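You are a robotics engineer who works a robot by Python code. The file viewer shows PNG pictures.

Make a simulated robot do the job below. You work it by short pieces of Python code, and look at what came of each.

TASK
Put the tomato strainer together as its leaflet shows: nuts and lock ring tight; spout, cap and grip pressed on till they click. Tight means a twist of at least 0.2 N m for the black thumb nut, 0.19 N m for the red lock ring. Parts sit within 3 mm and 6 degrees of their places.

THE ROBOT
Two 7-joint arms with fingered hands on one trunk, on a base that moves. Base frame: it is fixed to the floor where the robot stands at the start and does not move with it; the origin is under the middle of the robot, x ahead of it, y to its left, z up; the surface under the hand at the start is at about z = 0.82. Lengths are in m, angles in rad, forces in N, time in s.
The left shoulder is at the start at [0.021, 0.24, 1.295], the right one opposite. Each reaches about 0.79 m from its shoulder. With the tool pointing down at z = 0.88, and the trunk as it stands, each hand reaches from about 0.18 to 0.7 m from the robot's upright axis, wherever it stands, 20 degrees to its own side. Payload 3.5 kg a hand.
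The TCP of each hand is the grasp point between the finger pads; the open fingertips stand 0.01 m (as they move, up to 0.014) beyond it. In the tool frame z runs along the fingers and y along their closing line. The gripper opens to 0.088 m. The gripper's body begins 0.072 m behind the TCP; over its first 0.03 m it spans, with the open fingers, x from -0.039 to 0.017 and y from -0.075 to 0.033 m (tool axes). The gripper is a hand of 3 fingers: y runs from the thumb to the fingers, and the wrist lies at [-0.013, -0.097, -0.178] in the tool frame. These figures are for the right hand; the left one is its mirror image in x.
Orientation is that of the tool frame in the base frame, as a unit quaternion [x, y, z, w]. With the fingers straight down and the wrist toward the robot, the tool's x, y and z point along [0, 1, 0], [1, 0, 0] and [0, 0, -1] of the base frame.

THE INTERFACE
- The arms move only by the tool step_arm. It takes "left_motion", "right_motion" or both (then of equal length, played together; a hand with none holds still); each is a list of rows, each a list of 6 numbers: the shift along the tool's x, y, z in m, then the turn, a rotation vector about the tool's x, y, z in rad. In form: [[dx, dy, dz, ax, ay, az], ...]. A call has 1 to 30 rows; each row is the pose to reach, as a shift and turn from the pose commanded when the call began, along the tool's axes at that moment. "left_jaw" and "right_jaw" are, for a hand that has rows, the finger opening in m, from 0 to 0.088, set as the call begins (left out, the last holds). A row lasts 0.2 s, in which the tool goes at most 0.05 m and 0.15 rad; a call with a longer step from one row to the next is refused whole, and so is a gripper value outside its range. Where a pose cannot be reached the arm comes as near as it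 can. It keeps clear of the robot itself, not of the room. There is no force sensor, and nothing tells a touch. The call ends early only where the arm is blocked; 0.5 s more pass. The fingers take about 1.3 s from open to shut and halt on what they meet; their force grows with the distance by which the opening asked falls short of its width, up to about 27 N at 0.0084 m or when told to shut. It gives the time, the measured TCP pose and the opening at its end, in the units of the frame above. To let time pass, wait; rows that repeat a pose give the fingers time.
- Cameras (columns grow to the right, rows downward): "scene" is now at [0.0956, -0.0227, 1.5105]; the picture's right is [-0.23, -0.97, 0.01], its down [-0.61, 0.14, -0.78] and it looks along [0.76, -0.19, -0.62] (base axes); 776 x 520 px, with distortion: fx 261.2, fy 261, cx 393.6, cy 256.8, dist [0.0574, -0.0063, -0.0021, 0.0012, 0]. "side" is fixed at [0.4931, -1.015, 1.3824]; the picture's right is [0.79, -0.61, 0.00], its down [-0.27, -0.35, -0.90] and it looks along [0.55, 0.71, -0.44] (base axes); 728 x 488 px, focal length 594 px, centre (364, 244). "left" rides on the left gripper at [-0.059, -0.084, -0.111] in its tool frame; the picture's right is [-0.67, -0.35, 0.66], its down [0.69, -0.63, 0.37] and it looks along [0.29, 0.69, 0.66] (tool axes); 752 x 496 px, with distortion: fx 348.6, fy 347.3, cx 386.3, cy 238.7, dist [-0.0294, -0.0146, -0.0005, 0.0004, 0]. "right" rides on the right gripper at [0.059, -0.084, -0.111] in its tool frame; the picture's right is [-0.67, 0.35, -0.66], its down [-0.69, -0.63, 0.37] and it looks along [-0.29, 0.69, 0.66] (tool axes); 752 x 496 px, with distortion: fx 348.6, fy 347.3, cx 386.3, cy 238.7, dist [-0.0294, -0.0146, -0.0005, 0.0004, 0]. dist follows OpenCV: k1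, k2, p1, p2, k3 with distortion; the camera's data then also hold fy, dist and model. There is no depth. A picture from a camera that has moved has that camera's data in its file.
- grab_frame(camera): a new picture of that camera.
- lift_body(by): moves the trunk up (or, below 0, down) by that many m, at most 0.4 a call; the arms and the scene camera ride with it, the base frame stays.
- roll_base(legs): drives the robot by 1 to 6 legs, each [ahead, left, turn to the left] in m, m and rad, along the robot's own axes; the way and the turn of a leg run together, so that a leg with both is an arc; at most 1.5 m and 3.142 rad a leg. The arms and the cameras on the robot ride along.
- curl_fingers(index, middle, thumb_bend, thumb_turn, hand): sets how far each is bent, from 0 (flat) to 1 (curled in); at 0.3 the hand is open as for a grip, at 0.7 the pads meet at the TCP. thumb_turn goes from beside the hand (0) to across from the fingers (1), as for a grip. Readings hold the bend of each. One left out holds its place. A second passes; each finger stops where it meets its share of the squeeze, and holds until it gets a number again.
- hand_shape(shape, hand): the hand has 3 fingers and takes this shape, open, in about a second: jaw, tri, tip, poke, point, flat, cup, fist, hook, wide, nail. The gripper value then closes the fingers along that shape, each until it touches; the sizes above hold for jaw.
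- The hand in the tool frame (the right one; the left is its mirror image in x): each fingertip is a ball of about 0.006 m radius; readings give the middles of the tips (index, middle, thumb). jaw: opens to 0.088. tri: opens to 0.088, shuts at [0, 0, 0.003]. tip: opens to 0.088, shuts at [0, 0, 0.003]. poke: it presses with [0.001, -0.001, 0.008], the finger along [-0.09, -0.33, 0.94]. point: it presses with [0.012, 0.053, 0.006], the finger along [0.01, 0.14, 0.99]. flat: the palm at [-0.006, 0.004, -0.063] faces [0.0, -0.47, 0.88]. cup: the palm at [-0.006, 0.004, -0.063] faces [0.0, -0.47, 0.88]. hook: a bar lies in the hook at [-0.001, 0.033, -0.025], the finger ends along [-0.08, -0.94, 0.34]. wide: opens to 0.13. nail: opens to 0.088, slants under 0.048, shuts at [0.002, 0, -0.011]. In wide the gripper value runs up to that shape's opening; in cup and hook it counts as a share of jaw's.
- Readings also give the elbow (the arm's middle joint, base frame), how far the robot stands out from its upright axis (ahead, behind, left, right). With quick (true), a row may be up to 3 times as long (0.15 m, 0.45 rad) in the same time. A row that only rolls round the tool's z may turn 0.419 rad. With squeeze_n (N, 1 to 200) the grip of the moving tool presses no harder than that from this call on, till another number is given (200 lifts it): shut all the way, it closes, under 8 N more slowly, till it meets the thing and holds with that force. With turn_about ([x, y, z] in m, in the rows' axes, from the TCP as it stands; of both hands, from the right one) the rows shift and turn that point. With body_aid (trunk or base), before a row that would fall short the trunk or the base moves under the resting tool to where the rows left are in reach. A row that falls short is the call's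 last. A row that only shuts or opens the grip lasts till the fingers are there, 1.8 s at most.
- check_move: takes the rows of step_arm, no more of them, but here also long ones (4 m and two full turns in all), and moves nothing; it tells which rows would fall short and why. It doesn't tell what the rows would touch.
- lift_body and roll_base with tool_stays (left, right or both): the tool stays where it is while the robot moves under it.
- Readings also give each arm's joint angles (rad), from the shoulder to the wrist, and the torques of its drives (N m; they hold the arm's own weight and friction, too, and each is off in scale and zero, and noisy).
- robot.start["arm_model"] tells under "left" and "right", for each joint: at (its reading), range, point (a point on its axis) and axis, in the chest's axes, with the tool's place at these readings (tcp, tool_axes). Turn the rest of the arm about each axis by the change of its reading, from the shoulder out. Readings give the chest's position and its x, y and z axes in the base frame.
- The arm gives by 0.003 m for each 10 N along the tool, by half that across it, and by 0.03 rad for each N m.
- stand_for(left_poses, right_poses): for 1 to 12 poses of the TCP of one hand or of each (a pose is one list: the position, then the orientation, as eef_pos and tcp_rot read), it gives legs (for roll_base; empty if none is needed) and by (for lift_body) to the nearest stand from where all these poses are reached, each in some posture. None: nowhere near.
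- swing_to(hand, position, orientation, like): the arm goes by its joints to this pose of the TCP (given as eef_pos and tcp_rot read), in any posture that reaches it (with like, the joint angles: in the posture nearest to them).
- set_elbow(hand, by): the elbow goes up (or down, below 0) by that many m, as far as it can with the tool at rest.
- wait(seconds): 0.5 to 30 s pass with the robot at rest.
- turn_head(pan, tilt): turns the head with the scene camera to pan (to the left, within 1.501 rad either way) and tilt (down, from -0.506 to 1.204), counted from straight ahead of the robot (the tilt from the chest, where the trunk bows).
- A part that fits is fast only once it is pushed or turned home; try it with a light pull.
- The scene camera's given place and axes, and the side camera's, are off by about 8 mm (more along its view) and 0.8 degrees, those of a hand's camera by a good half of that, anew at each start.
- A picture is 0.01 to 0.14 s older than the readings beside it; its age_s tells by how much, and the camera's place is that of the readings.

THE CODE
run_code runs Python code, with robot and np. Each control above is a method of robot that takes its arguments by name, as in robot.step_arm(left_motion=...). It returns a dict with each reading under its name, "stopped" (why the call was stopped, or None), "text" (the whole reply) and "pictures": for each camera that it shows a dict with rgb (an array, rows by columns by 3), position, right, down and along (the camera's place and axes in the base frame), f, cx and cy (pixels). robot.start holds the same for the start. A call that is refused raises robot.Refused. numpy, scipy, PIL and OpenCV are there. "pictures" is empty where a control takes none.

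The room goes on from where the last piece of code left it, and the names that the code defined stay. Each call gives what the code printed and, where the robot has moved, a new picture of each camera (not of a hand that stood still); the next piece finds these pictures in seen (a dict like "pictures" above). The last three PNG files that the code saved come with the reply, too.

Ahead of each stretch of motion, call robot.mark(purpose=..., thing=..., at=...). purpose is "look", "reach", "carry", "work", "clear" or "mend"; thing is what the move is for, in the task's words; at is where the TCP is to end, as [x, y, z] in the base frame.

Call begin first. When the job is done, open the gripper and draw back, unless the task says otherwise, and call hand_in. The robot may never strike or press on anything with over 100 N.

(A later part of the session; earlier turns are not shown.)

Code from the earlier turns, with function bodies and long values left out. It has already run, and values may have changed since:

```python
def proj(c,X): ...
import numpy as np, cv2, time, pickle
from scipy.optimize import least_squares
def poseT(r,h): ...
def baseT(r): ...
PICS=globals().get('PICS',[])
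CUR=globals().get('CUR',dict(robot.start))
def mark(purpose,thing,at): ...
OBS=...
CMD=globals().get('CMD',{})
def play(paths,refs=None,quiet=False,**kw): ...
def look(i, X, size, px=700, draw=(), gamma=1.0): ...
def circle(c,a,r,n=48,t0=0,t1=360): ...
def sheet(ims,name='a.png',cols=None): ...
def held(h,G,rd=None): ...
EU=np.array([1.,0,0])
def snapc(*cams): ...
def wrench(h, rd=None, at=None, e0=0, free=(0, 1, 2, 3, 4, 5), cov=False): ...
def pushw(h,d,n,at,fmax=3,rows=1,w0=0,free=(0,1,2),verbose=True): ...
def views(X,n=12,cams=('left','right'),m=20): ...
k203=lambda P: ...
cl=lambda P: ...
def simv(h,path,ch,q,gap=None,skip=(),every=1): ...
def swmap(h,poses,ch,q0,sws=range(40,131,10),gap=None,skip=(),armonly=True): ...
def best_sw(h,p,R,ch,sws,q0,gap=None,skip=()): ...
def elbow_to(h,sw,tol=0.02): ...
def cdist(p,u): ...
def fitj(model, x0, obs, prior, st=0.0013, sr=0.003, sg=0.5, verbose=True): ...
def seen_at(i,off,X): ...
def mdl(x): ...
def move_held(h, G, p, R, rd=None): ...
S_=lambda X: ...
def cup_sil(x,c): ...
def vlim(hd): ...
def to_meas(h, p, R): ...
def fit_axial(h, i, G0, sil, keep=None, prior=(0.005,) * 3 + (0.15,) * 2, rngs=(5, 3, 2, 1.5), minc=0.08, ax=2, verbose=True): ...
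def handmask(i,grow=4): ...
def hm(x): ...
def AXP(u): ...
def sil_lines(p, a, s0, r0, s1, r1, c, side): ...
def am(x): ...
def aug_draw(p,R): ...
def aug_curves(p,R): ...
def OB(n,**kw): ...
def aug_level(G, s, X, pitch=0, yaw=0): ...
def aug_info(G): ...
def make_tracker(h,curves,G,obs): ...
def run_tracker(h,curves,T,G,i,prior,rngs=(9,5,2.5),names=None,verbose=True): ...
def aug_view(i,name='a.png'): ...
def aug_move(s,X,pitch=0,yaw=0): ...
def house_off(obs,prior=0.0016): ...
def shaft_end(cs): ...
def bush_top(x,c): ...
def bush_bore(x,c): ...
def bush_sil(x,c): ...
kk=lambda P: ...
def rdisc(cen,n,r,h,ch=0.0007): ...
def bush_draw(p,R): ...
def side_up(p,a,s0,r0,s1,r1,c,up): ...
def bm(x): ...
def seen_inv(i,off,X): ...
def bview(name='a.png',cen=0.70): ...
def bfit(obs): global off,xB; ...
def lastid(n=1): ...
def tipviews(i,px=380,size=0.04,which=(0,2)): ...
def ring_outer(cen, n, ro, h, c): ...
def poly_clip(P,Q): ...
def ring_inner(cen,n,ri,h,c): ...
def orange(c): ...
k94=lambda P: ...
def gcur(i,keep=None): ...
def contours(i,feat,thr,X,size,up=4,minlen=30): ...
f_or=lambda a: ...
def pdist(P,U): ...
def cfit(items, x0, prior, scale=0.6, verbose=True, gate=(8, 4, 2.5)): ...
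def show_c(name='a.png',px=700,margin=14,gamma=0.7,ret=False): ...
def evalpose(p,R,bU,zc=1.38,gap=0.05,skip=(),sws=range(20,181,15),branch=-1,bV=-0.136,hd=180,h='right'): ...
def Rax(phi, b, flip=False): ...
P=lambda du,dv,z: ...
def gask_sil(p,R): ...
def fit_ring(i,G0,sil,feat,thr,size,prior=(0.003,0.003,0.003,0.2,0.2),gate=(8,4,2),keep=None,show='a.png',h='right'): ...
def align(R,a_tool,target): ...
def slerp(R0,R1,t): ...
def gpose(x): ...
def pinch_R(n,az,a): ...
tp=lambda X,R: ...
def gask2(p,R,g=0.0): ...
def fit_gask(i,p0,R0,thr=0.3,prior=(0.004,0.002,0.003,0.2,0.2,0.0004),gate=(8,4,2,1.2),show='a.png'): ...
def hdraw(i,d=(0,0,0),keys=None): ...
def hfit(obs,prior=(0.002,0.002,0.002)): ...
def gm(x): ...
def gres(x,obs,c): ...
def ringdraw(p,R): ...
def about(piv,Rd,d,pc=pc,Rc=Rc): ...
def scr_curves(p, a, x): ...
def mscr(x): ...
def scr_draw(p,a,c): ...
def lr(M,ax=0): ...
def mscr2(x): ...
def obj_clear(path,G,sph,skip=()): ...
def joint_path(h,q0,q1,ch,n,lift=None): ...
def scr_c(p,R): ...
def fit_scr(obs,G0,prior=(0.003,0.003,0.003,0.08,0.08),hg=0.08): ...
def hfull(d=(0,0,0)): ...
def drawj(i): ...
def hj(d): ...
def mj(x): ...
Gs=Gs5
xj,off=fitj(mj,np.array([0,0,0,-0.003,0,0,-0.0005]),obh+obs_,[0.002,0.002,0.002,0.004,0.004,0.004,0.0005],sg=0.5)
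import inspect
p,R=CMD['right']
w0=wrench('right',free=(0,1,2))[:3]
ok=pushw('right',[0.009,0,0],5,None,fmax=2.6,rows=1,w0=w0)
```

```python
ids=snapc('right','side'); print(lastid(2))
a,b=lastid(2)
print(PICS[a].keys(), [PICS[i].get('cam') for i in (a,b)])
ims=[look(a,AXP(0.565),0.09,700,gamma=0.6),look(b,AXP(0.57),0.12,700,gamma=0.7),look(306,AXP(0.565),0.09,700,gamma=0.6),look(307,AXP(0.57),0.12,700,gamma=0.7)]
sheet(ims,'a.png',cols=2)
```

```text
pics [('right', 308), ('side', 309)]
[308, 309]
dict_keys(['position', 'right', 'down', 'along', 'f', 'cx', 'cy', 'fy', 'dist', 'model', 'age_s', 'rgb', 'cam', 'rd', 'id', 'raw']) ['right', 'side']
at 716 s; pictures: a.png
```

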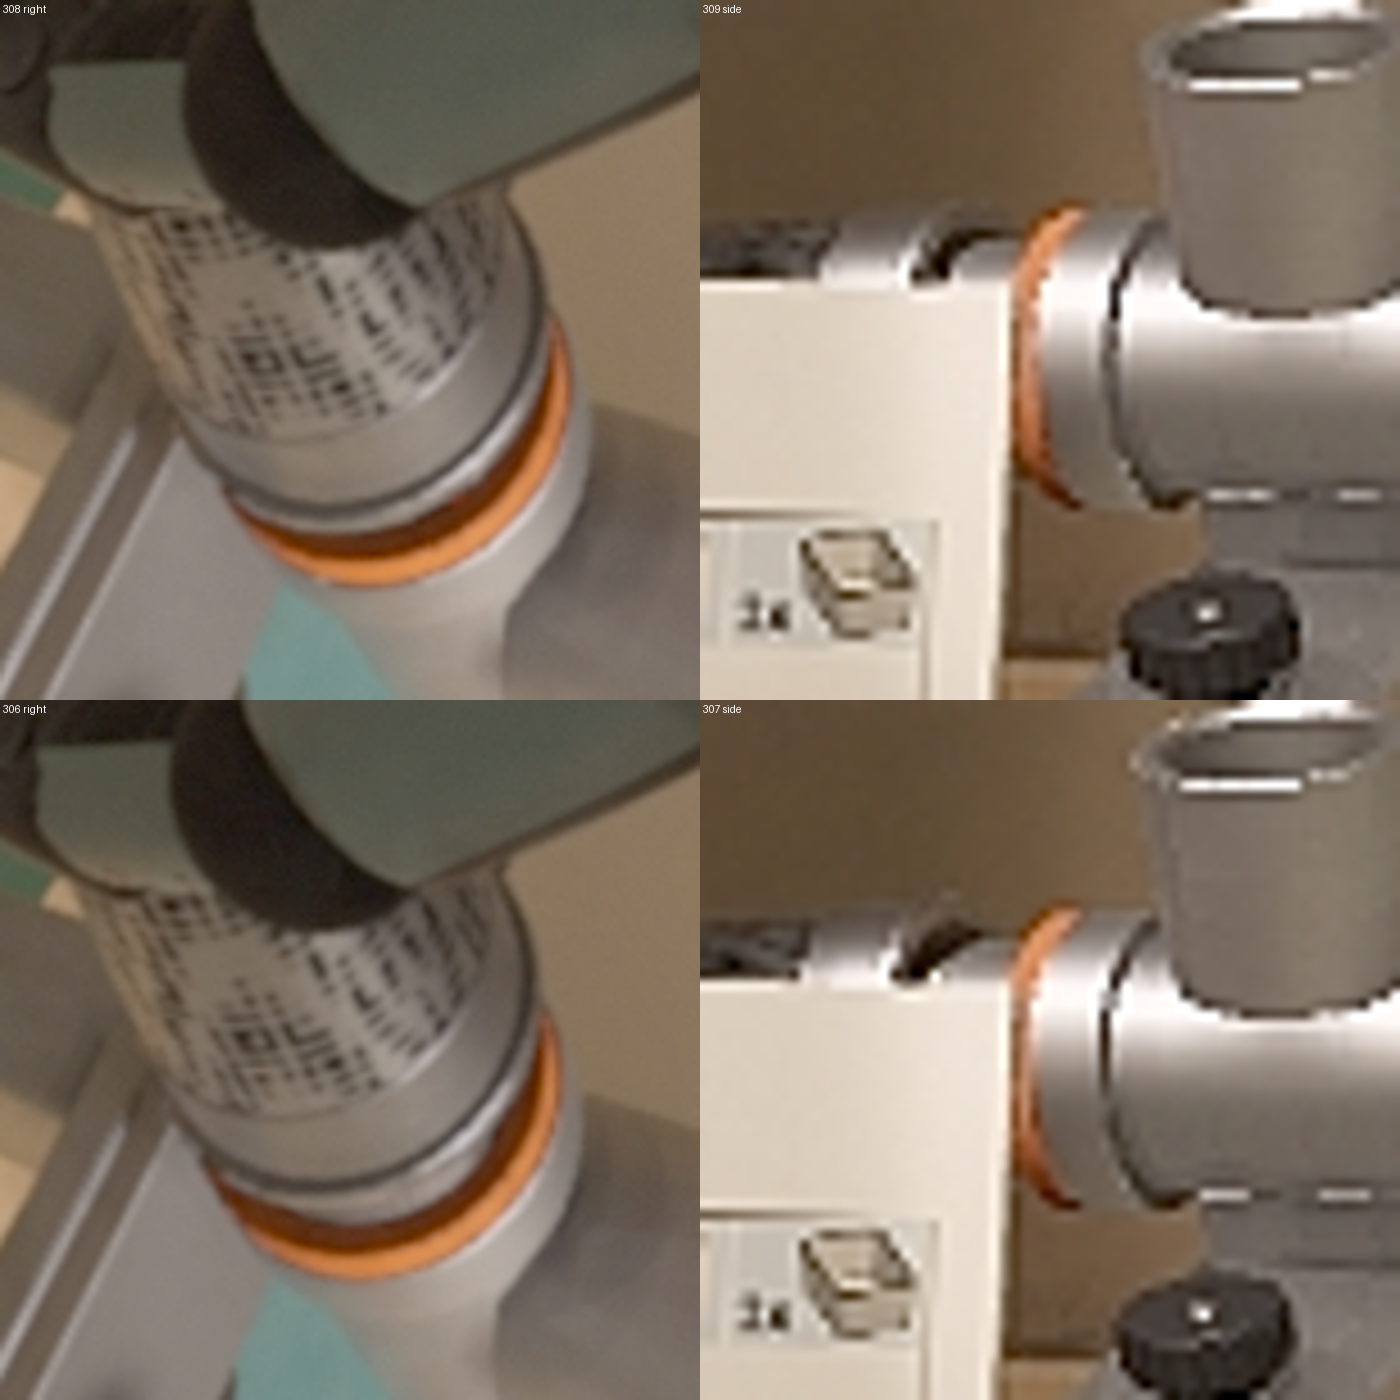

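```python
print(xj)
ims=[look(308,AXP(0.568),0.075,900,gamma=0.6),look(309,AXP(0.565)+[0,0,0.008],0.07,900,gamma=0.6)]
sheet(ims,'a.png',cols=2)
ims=[look(i,AXP(0.69),0.07,450,gamma=0.7) for i in (309,307,305,303,301,299,297,295) if PICS[i]['cam']=='side']
print([(i,PICS[i]['cam']) for i in range(285,310)])
sheet(ims,'b.png',cols=4)
```

```text
[-0.0011  0.0011 -0.0003 -0.004   0.0003  0.0016 -0.0015]
[(285, 'right'), (286, 'right'), (287, 'right'), (288, 'right'), (289, 'side'), (290, 'right'), (291, 'right'), (292, 'right'), (293, 'right'), (294, 'side'), (295, 'right'), (296, 'right'), (297, 'side'), (298, 'right'), (299, 'side'), (300, 'right'), (301, 'side'), (302, 'right'), (303, 'side'), (304, 'right'), (305, 'side'), (306, 'right'), (307, 'side'), (308, 'right'), (309, 'side')]
at 716 s; pictures: a.png, b.png
```

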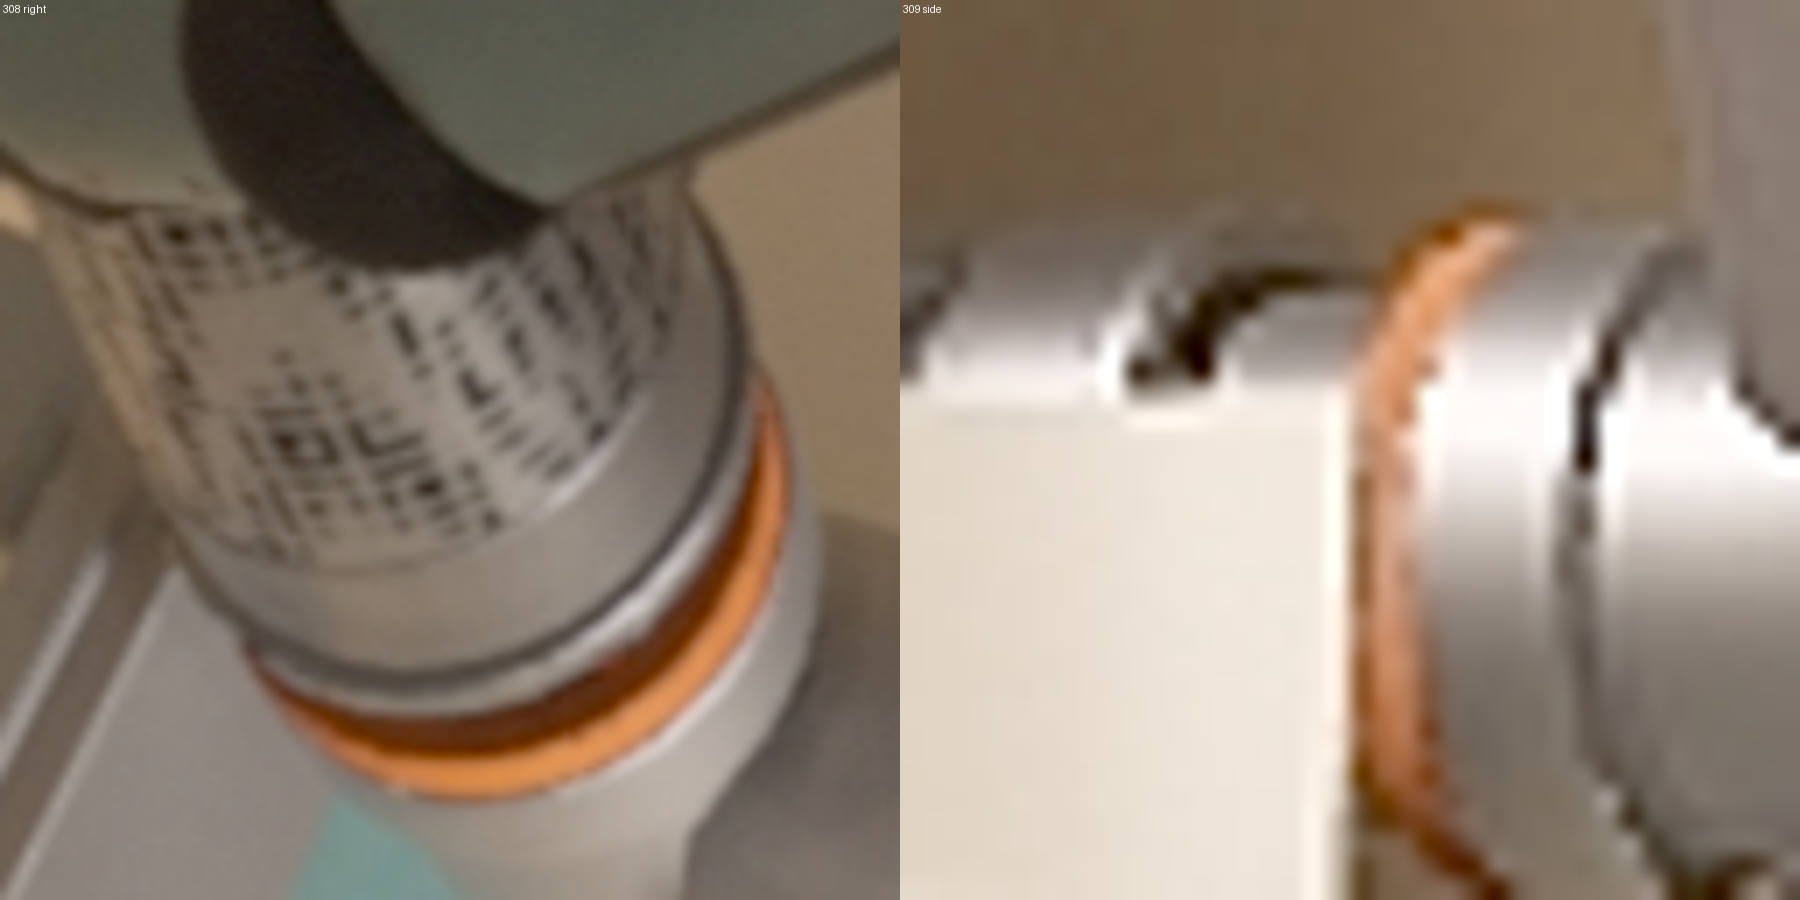

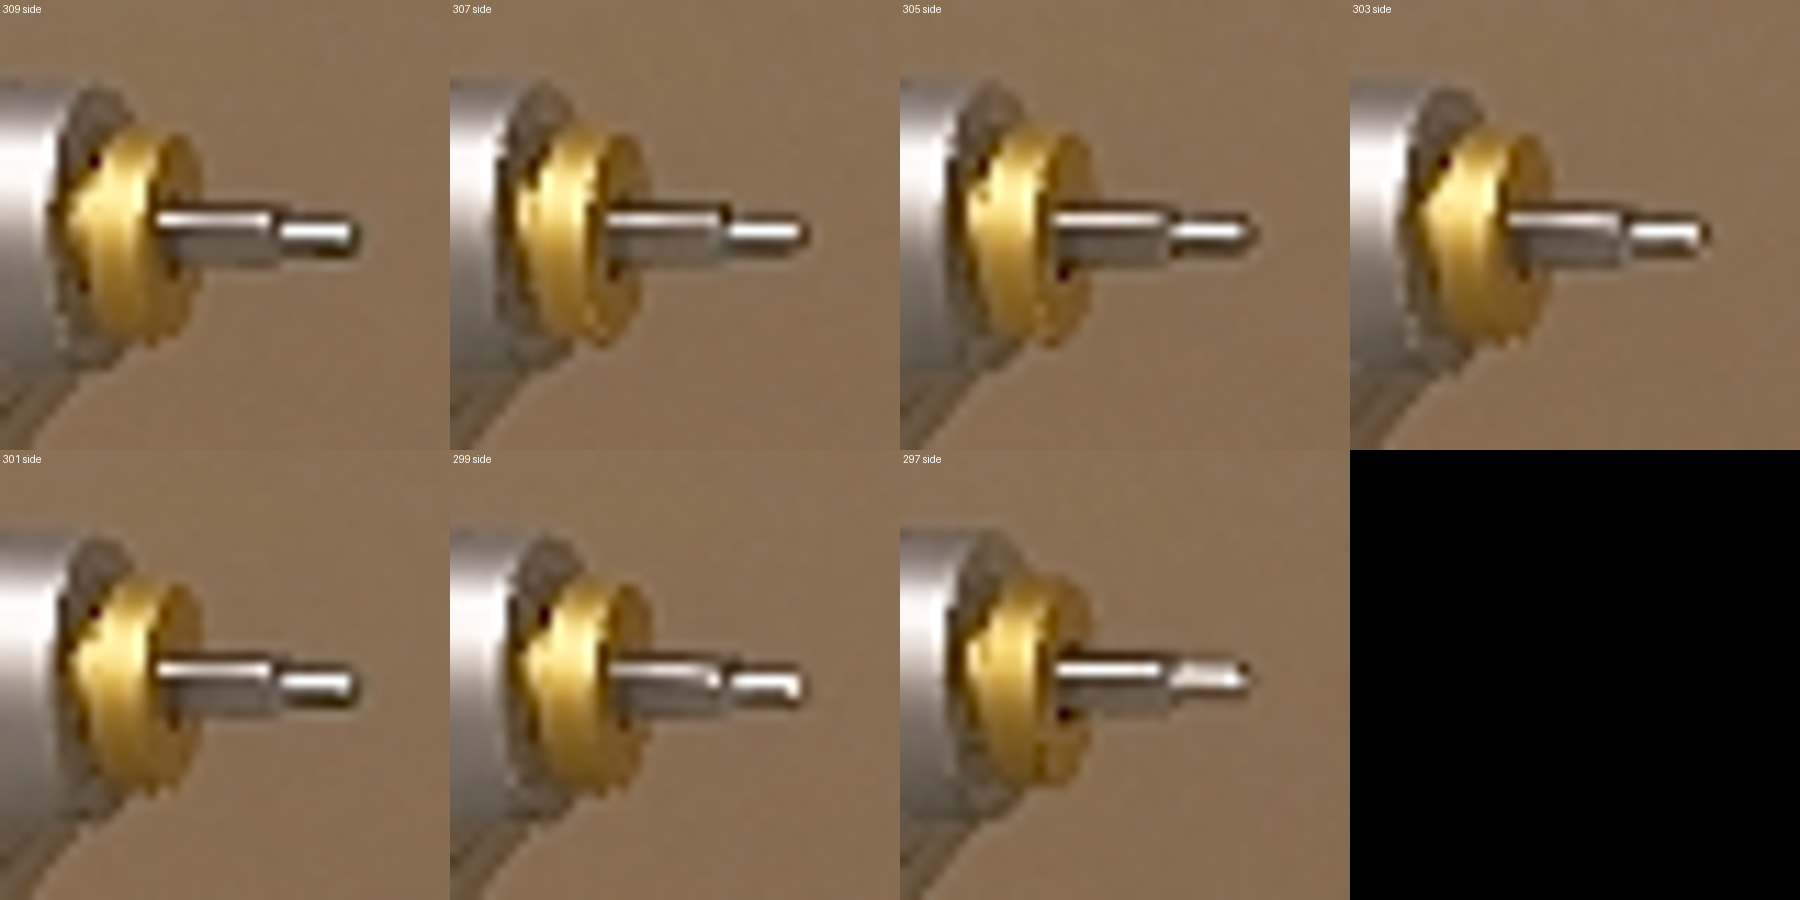

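```python
ims=[look(i,AXP(0.562)+[0,0,0.016],0.055,450,gamma=0.7) for i in (289,294,297,299,301,303,305,307,309)]
for i in (289,294,297,299,301,303,305,307,309): print(i, poseT(PICS[i]['rd'],'right')[0].round(4))
sheet(ims,'a.png',cols=3)
ims=[look(i,AXP(0.568),0.075,450,gamma=0.6) for i in (295,296,298,300,302,304,306,308)]
sheet(ims,'b.png',cols=4)
```

```text
289 [0.5005 0.4463 1.034 ]
294 [0.3658 0.4396 1.0928]
297 [0.444  0.4443 0.9913]
299 [0.4786 0.4461 0.9949]
301 [0.4775 0.4449 0.9915]
303 [0.4772 0.4458 0.99  ]
305 [0.4697 0.4461 0.9906]
307 [0.473  0.4464 0.9908]
309 [0.4768 0.4454 0.9918]
at 716 s; pictures: a.png, b.png
```

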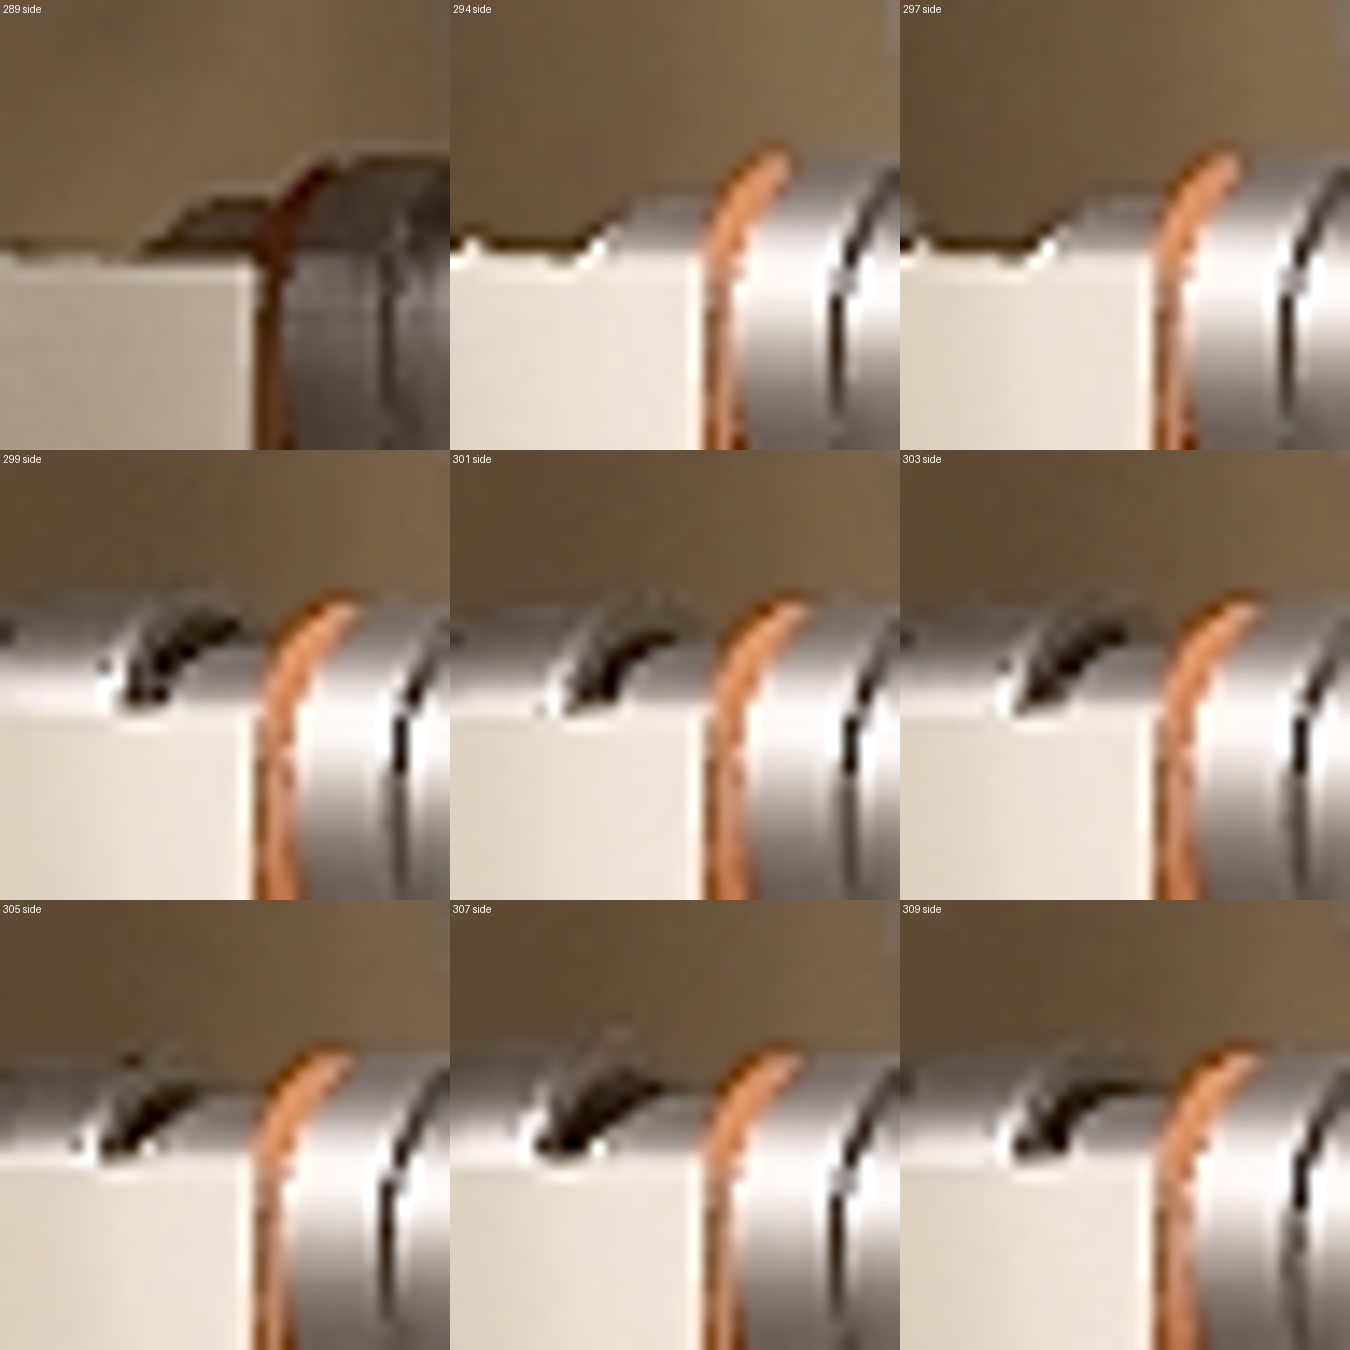

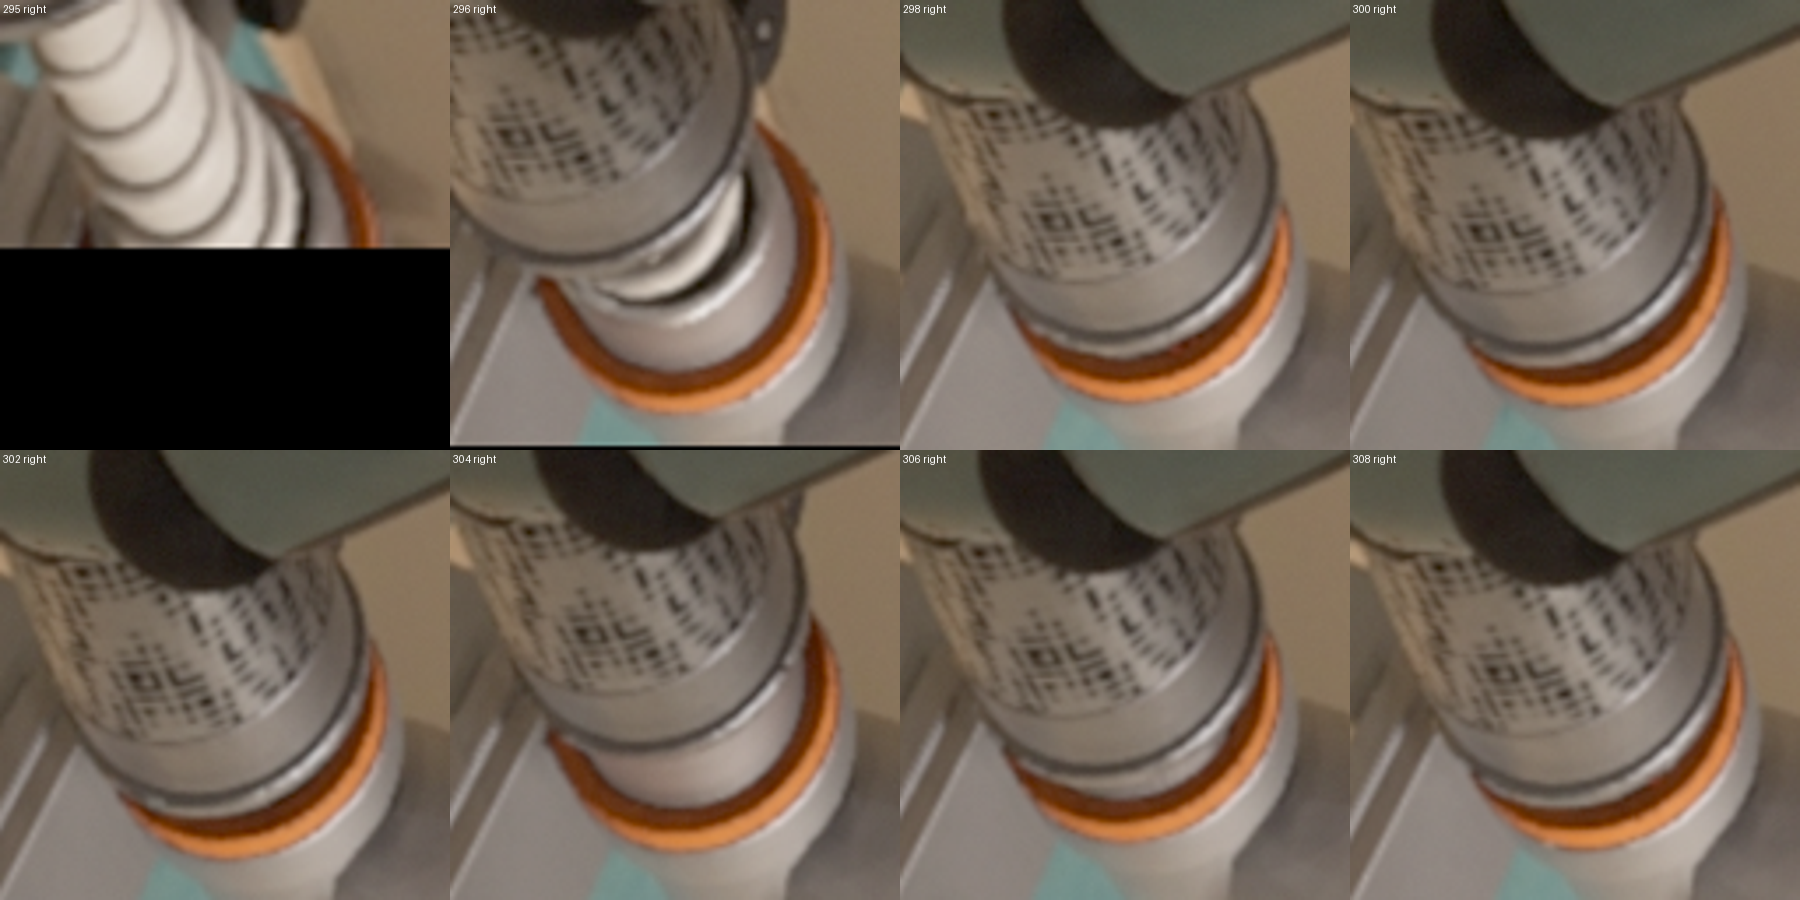

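```python
import cv2
def reg(i,j,c,hw,key='rgb'):
    A=cv2.cvtColor(PICS[i][key],cv2.COLOR_RGB2GRAY).astype(np.float32); B=cv2.cvtColor(PICS[j][key],cv2.COLOR_RGB2GRAY).astype(np.float32)
    x,y=map(int,c); hx,hy=(hw,hw) if np.isscalar(hw) else hw
    T=A[y-hy:y+hy+1,x-hx:x+hx+1]; m=14; y0=max(y-hy-m,0); x0=max(x-hx-m,0); S=B[y0:y+hy+m+1,x0:x+hx+m+1]
    k=8; Tu=cv2.resize(T,None,fx=k,fy=k,interpolation=cv2.INTER_CUBIC); Su=cv2.resize(S,None,fx=k,fy=k,interpolation=cv2.INTER_CUBIC)
    r=cv2.matchTemplate(Su,Tu,cv2.TM_CCOEFF_NORMED); _,mx,_,l=cv2.minMaxLoc(r)
    return np.array([l[0]/k+x0-(x-hx),l[1]/k+y0-(y-hy)]),round(mx,3)
P={'tip':((322,222),(32,26)),'mesh_up':((357,300),(20,22)),'mesh_low':((420,408),(22,14)),'thumb':((352,352),(20,16)),'neck':((530,460),(18,22)),'cup':((160,185),(60,50)),'gasketR':((455,452),(12,10))}
for i,j in((306,308),(304,306),(298,300),(300,302),(302,304),(298,308)):
    print(i,j,{k:(reg(i,j,*v)[0].round(2).tolist(),reg(i,j,*v)[1]) for k,v in P.items()})
c=PICS[308]
for nm,X in(('tip',AXP(0.4287)),('mesh_low',AXP(0.532)+[0,-0.012,0.016]),('neck',np.array([0.617,0.43,1.046]))):
    u=proj(c,X[None])[0]; print(nm,u.round(1),[((proj(c,(X+d*1e-3)[None])[0]-u)).round(2).tolist() for d in np.eye(3)])
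```

```text
306 308 {'tip': ([0.5, -1.88], 0.989), 'mesh_up': ([-0.38, -1.25], 0.939), 'mesh_low': ([-1.25, 1.25], 0.971), 'thumb': ([-1.25, -0.75], 0.989), 'neck': ([0.12, -1.38], 0.997), 'cup': ([-5.75, -7.88], 0.95), 'gasketR': ([-0.12, -2.5], 0.966)}
304 306 {'tip': ([-2.0, 0.0], 0.987), 'mesh_up': ([-1.25, -0.38], 0.954), 'mesh_low': ([1.88, 0.12], 0.981), 'thumb': ([0.0, -0.12], 0.991), 'neck': ([-1.25, -10.0], 0.988), 'cup': ([-4.25, -3.25], 0.985), 'gasketR': ([-1.88, -8.0], 0.87)}
298 300 {'tip': ([-0.38, -0.25], 0.993), 'mesh_up': ([-0.25, -0.25], 0.937), 'mesh_low': ([0.25, 0.12], 0.993), 'thumb': ([-0.12, -0.12], 0.994), 'neck': ([2.88, -1.25], 0.987), 'cup': ([3.75, -1.62], 0.983), 'gasketR': ([3.25, -1.75], 0.993)}
300 302 {'tip': ([1.12, -0.88], 0.993), 'mesh_up': ([1.12, -0.88], 0.965), 'mesh_low': ([0.62, 0.38], 0.99), 'thumb': ([0.5, 0.38], 0.978), 'neck': ([0.0, 2.38], 0.998), 'cup': ([-2.12, 1.0], 0.985), 'gasketR': ([-0.12, 1.62], 0.991)}
302 304 {'tip': ([0.88, 3.62], 0.978), 'mesh_up': ([1.75, 3.38], 0.911), 'mesh_low': ([1.5, -1.75], 0.938), 'thumb': ([2.0, 1.75], 0.986), 'neck': ([4.12, 9.75], 0.991), 'cup': ([11.12, 13.75], 0.922), 'gasketR': ([3.0, 10.88], 0.975)}
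298 308 {'tip': ([0.12, 0.75], 0.992), 'mesh_up': ([1.0, 0.5], 0.907), 'mesh_low': ([3.0, 0.38], 0.986), 'thumb': ([1.25, 1.12], 0.983), 'neck': ([5.75, -1.5], 0.991), 'cup': ([3.0, 1.88], 0.992), 'gasketR': ([5.0, -0.75], 0.99)}
tip [316.6 224.1] [[1.19, 2.15], [1.59, -1.58], [1.88, 0.01]]
mesh_low [421.  411.4] [[0.6, 1.06], [0.85, -1.89], [1.81, 0.64]]
neck [525. 515.] [[0.2, 0.58], [0.45, -1.9], [1.84, 0.77]]
at 716 s; pictures: none, as the robot has not moved
```

```python
from PIL import Image
def gam(a,g): return (255*(a/255.)**g).astype(np.uint8)
ims=[gam(PICS[i]['rgb'],0.65) for i in (291,292,293,295,296,308)]
Image.fromarray(np.vstack([np.hstack(ims[k:k+2]) for k in (0,2,4)])).save('a.png')
for i in (291,292,293,295,296,308): print(i,poseT(PICS[i]['rd'],'right')[0].round(4),baseT(PICS[i]['rd']).round(4))
```

```text
291 [1.3336 0.2906 0.9078] [  1.2827  -0.1304 180.8914]
292 [1.336  0.2944 0.9341] [  1.2827  -0.1304 180.8914]
293 [0.3658 0.4396 1.0928] [  0.6285  -0.1388 180.6622]
295 [0.3527 0.445  0.9946] [  0.6292  -0.1388 180.6622]
296 [0.4452 0.4441 0.99  ] [  0.6292  -0.1388 180.6622]
308 [0.4773 0.4463 0.9916] [  0.6292  -0.1388 180.6622]
at 716 s; pictures: a.png
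```

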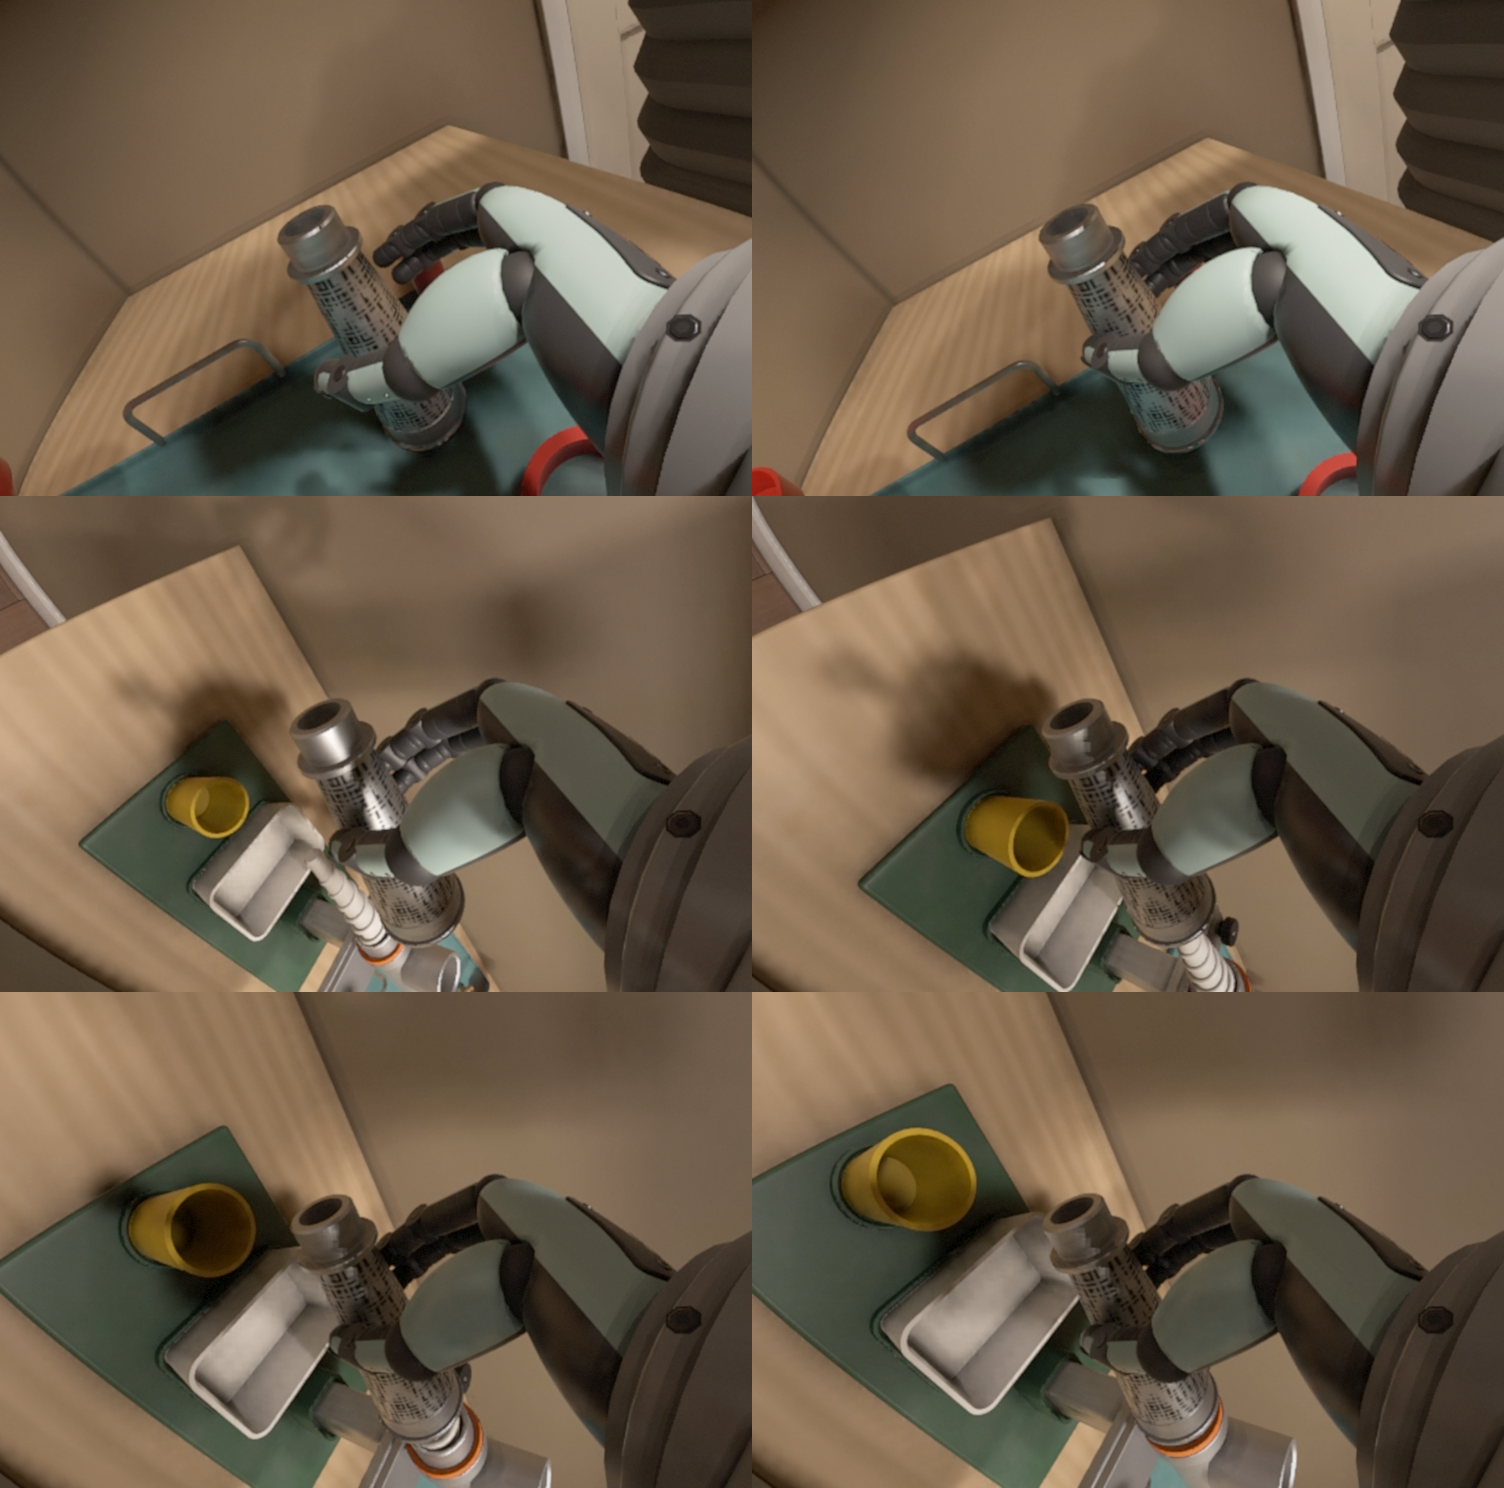

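```python
vs=views(AXP(0.45),n=40,cams=('right',))
print(vs)
L=[i for i in range(255,296) if PICS[i]['cam']=='right']
ims=[]
for i in L:
    c=PICS[i]; u=proj(c,AXP(0.455)[None])[0]; d=np.linalg.norm(c['position']-AXP(0.455))
    if 20<u[0]<730 and 20<u[1]<480 and d<0.35 and (AXP(0.455)-c['position'])@c['along']>0: ims.append(look(i,AXP(0.462),0.07,440,gamma=0.7,draw=[cl(circle(AXP(0.447),EU,0.0078,30))])); print(i,round(d,3))
sheet(ims[-16:],'a.png',cols=4)
```

```text
[(3623, 207, 'r', 6, -65), (2817, 283, 'r', 36, 48), (2791, 281, 'r', 4, 45), (2737, 284, 'r', 47, 83), (2723, 216, 'r', 16, 47), (2692, 285, 'r', 47, 99), (2524, 228, 'r', 54, 81), (2521, 230, 'r', 54, 97), (2464, 302, 'r', 42, 45), (2304, 227, 'r', 47, 52), (2155, 296, 'r', 36, 35), (2027, 280, 'r', 4, 31), (1828, 237, 'r', 66, 93), (1619, 78, 'r', 52, 136), (1483, 295, 'r', 25, 20), (1443, 278, 'r', 58, 38), (1389, 171, 'r', 25, 177), (1360, 33, 'r', 21, 163), (1327, 41, 'r', 5, 161), (1326, 157, 'r', 27, -175), (1263, 185, 'r', 19, 148), (1227, 293, 'r', 46, 23), (1209, 168, 'r', 21, -168), (1152, 187, 'r', 18, 169), (1136, 192, 'r', 17, 157), (1128, 132, 'r', 23, 153), (965, 250, 'r', 10, 167), (673, 16, 'r', 21, 118), (568, 7, 'r', 18, 59)]
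[207, 283, 281, 284, 216, 285, 228, 230, 302, 227, 296, 280, 237, 78, 295, 278, 171, 33, 41, 157, 185, 293, 168, 187, 192, 132, 250, 16, 7]
278 0.244
280 0.176
281 0.128
282 0.137
283 0.127
284 0.128
285 0.129
286 0.106
288 0.163
293 0.287
295 0.239
at 716 s; pictures: a.png
```

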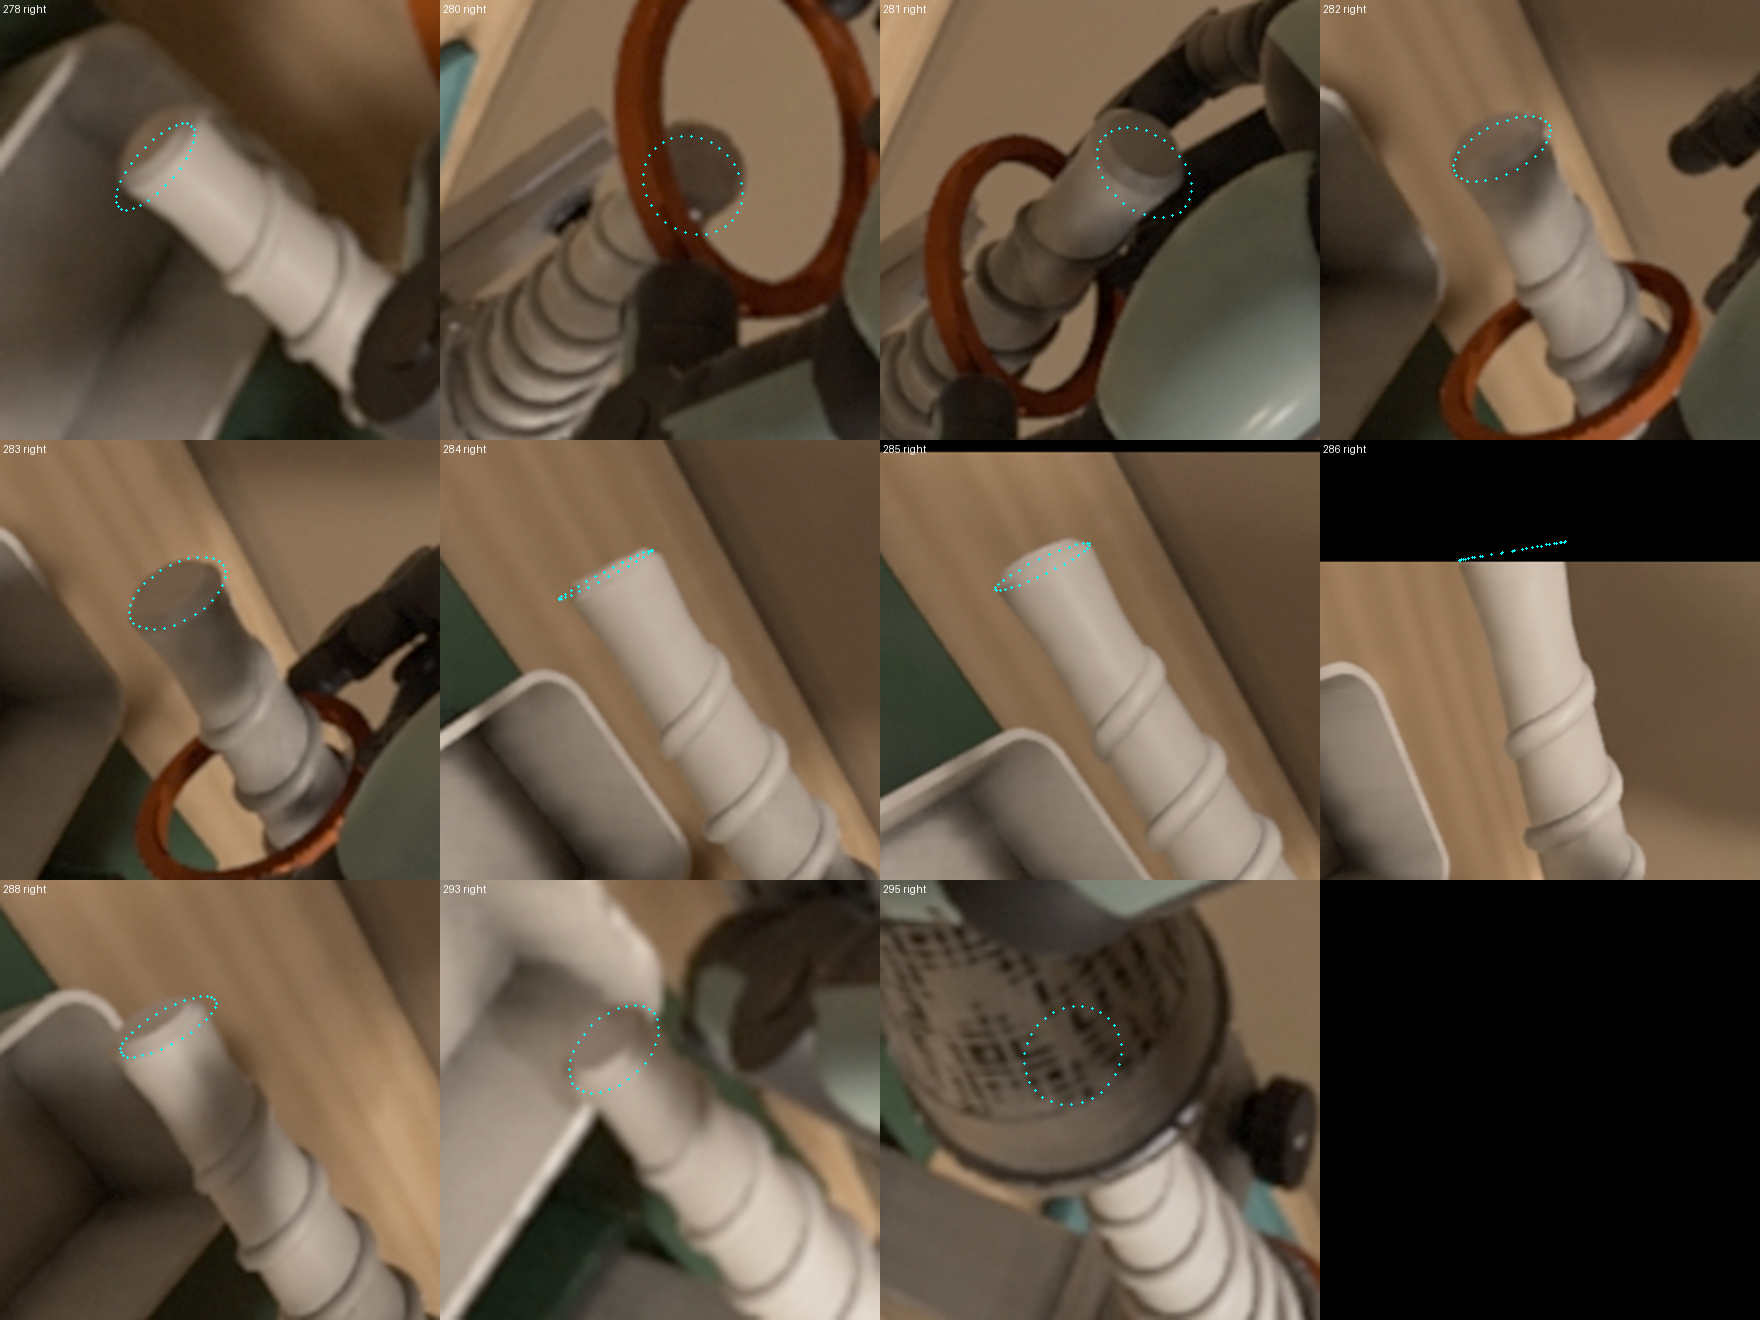

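```python
def reg2(i,j,c,hw,m=3):
    from scipy.ndimage import gaussian_filter, map_coordinates
    A=gaussian_filter(PICS[i]['rgb'].astype(float),(0.7,0.7,0)); B=gaussian_filter(PICS[j]['rgb'].astype(float),(0.7,0.7,0))
    x,y=c; hx,hy=hw; gx,gy=np.meshgrid(np.arange(-hx,hx+.1)+x,np.arange(-hy,hy+.1)+y)
    T=np.stack([map_coordinates(A[...,k],[gy,gx],order=3) for k in range(3)]).ravel()
    x0,y0=int(x)-30,int(y)-30; Bc=B[y0:y0+61,x0:x0+61]
    def res(d):
        S=np.stack([map_coordinates(Bc[...,k],[gy+d[1]-y0,gx+d[0]-x0],order=3) for k in range(3)]).ravel(); M=np.c_[S,np.ones_like(S)]; return M@np.linalg.lstsq(M,T,rcond=None)[0]-T
    s=least_squares(res,[0.01,0.01],diff_step=None); return s.x
c=PICS[297]
pts={'pin':(AXP(0.704),(5,4)),'sq':(AXP(0.692),(3,5)),'bush':(AXP(0.675)+[0,0,0.012],(5,4)),'neck':(np.array([0.617,0.445,1.046]),(16,7)),'collar':(AXP(0.58)+[0,0,0.02],(8,7))}
for j in (294,299,301,303,305,307,309):
    print(j,{k:(reg2(297,j,proj(c,v[0][None])[0],v[1])*1.75).round(2).tolist() for k,v in pts.items()})
# screen axis by the in-hand fit
print(Gs)
for i in (296,298,300,302,304,306,308):
    p,R=held('right',Gs,PICS[i]['rd']); print(i,p.round(4),R[:,2].round(3),'at h=.11',(p+R[:,2]*0.11).round(4))
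```

```text
294 {'pin': [-0.01, 0.01], 'sq': [0.09, -0.04], 'bush': [0.38, -1.06], 'neck': [0.0, -0.0], 'collar': [-0.0, 0.03]}
299 {'pin': [1.86, 0.97], 'sq': [1.77, 0.66], 'bush': [1.96, -0.73], 'neck': [1.58, -0.0], 'collar': [1.13, -0.29]}
301 {'pin': [1.58, 0.8], 'sq': [1.95, 0.26], 'bush': [1.76, -0.82], 'neck': [1.65, -0.0], 'collar': [1.21, -0.32]}
303 {'pin': [1.49, 0.9], 'sq': [1.52, 0.33], 'bush': [1.63, -0.8], 'neck': [1.74, -0.01], 'collar': [1.17, -0.42]}
305 {'pin': [-0.09, 0.57], 'sq': [0.2, 0.07], 'bush': [0.34, -0.84], 'neck': [0.42, 0.01], 'collar': [0.02, -0.14]}
307 {'pin': [0.86, 0.63], 'sq': [0.96, 0.23], 'bush': [0.79, -0.92], 'neck': [0.42, 0.01], 'collar': [0.04, -0.06]}
309 {'pin': [1.42, 0.72], 'sq': [1.75, 0.24], 'bush': [1.66, -1.04], 'neck': [1.18, -0.0], 'collar': [0.96, -0.24]}
(array([-0.0735,  0.0004,  0.0329]), array([[ 0.2571,  0.3153,  0.9135],
       [ 0.7661, -0.6427,  0.0062],
       [ 0.5891,  0.6983, -0.4068]]))
296 [0.5257 0.4445 0.9887] [-1.     0.005  0.014] at h=.11 [0.4157 0.4451 0.9902]
298 [0.5586 0.4484 0.9927] [-1.    -0.008  0.002] at h=.11 [0.4486 0.4475 0.993 ]
300 [0.5576 0.4454 0.9904] [-1.    -0.006  0.003] at h=.11 [0.4476 0.4448 0.9908]
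302 [0.5591 0.4469 0.9904] [-1.    -0.006  0.001] at h=.11 [0.4491 0.4462 0.9905]
304 [0.5519 0.4499 0.989 ] [-1.    -0.023  0.009] at h=.11 [0.4419 0.4474 0.99  ]
306 [0.5531 0.447  0.9897] [-1.     0.003  0.01 ] at h=.11 [0.4432 0.4473 0.9908]
308 [0.5578 0.4472 0.9906] [-1.    0.    0.01] at h=.11 [0.4478 0.4472 0.9916]
at 716 s; pictures: none, as the robot has not moved
```

```python
mark('work','screen',[0.492,0.446,0.99])
p,R=CMD['right']; pc0=p.copy()
w0=np.array([0,-0.1,2.4])
cen=p+np.array([0,0.0008,-0.0006])
def circ(cen,r0,r1,a0,a1,n,du=0):
    return [(cen+np.array([du*t,(r0+(r1-r0)*t)*np.cos(np.radians(a0+(a1-a0)*t)),(r0+(r1-r0)*t)*np.sin(np.radians(a0+(a1-a0)*t))]),R) for t in np.linspace(0,1,n+1)[1:]]
a=143; r=0.001
for k in range(4):
    r1=r+0.0004
    play({'right':circ(cen,r,r1,a,a+180,5)},quiet=True); a+=180; r=r1
    f=wrench('right',free=(0,1,2))[:3]-w0; snapc('right'); i=lastid(1)[0]
    d1=reg(308,i,*P['mesh_low'])[0]; d2=reg(308,i,*P['gasketR'])[0]; d3=reg(308,i,*P['neck'])[0]
    print(k,poseT(CUR,'right')[0].round(4),'F',f.round(1),'screen',d1,'gasket',d2,'neck',d3)
    if f[0]<1.2: break
```

```text
pics [('right', 310)]
Traceback (most recent call last):
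  File "code367", line 11, in <module>
    f=wrench('right',free=(0,1,2))[:3]-w0; snapc('right'); i=lastid(1)[0]
                                                             ~~~~~~~~~^^^
TypeError: 'int' object is not subscriptable
at 717 s; pictures: scene, side
```

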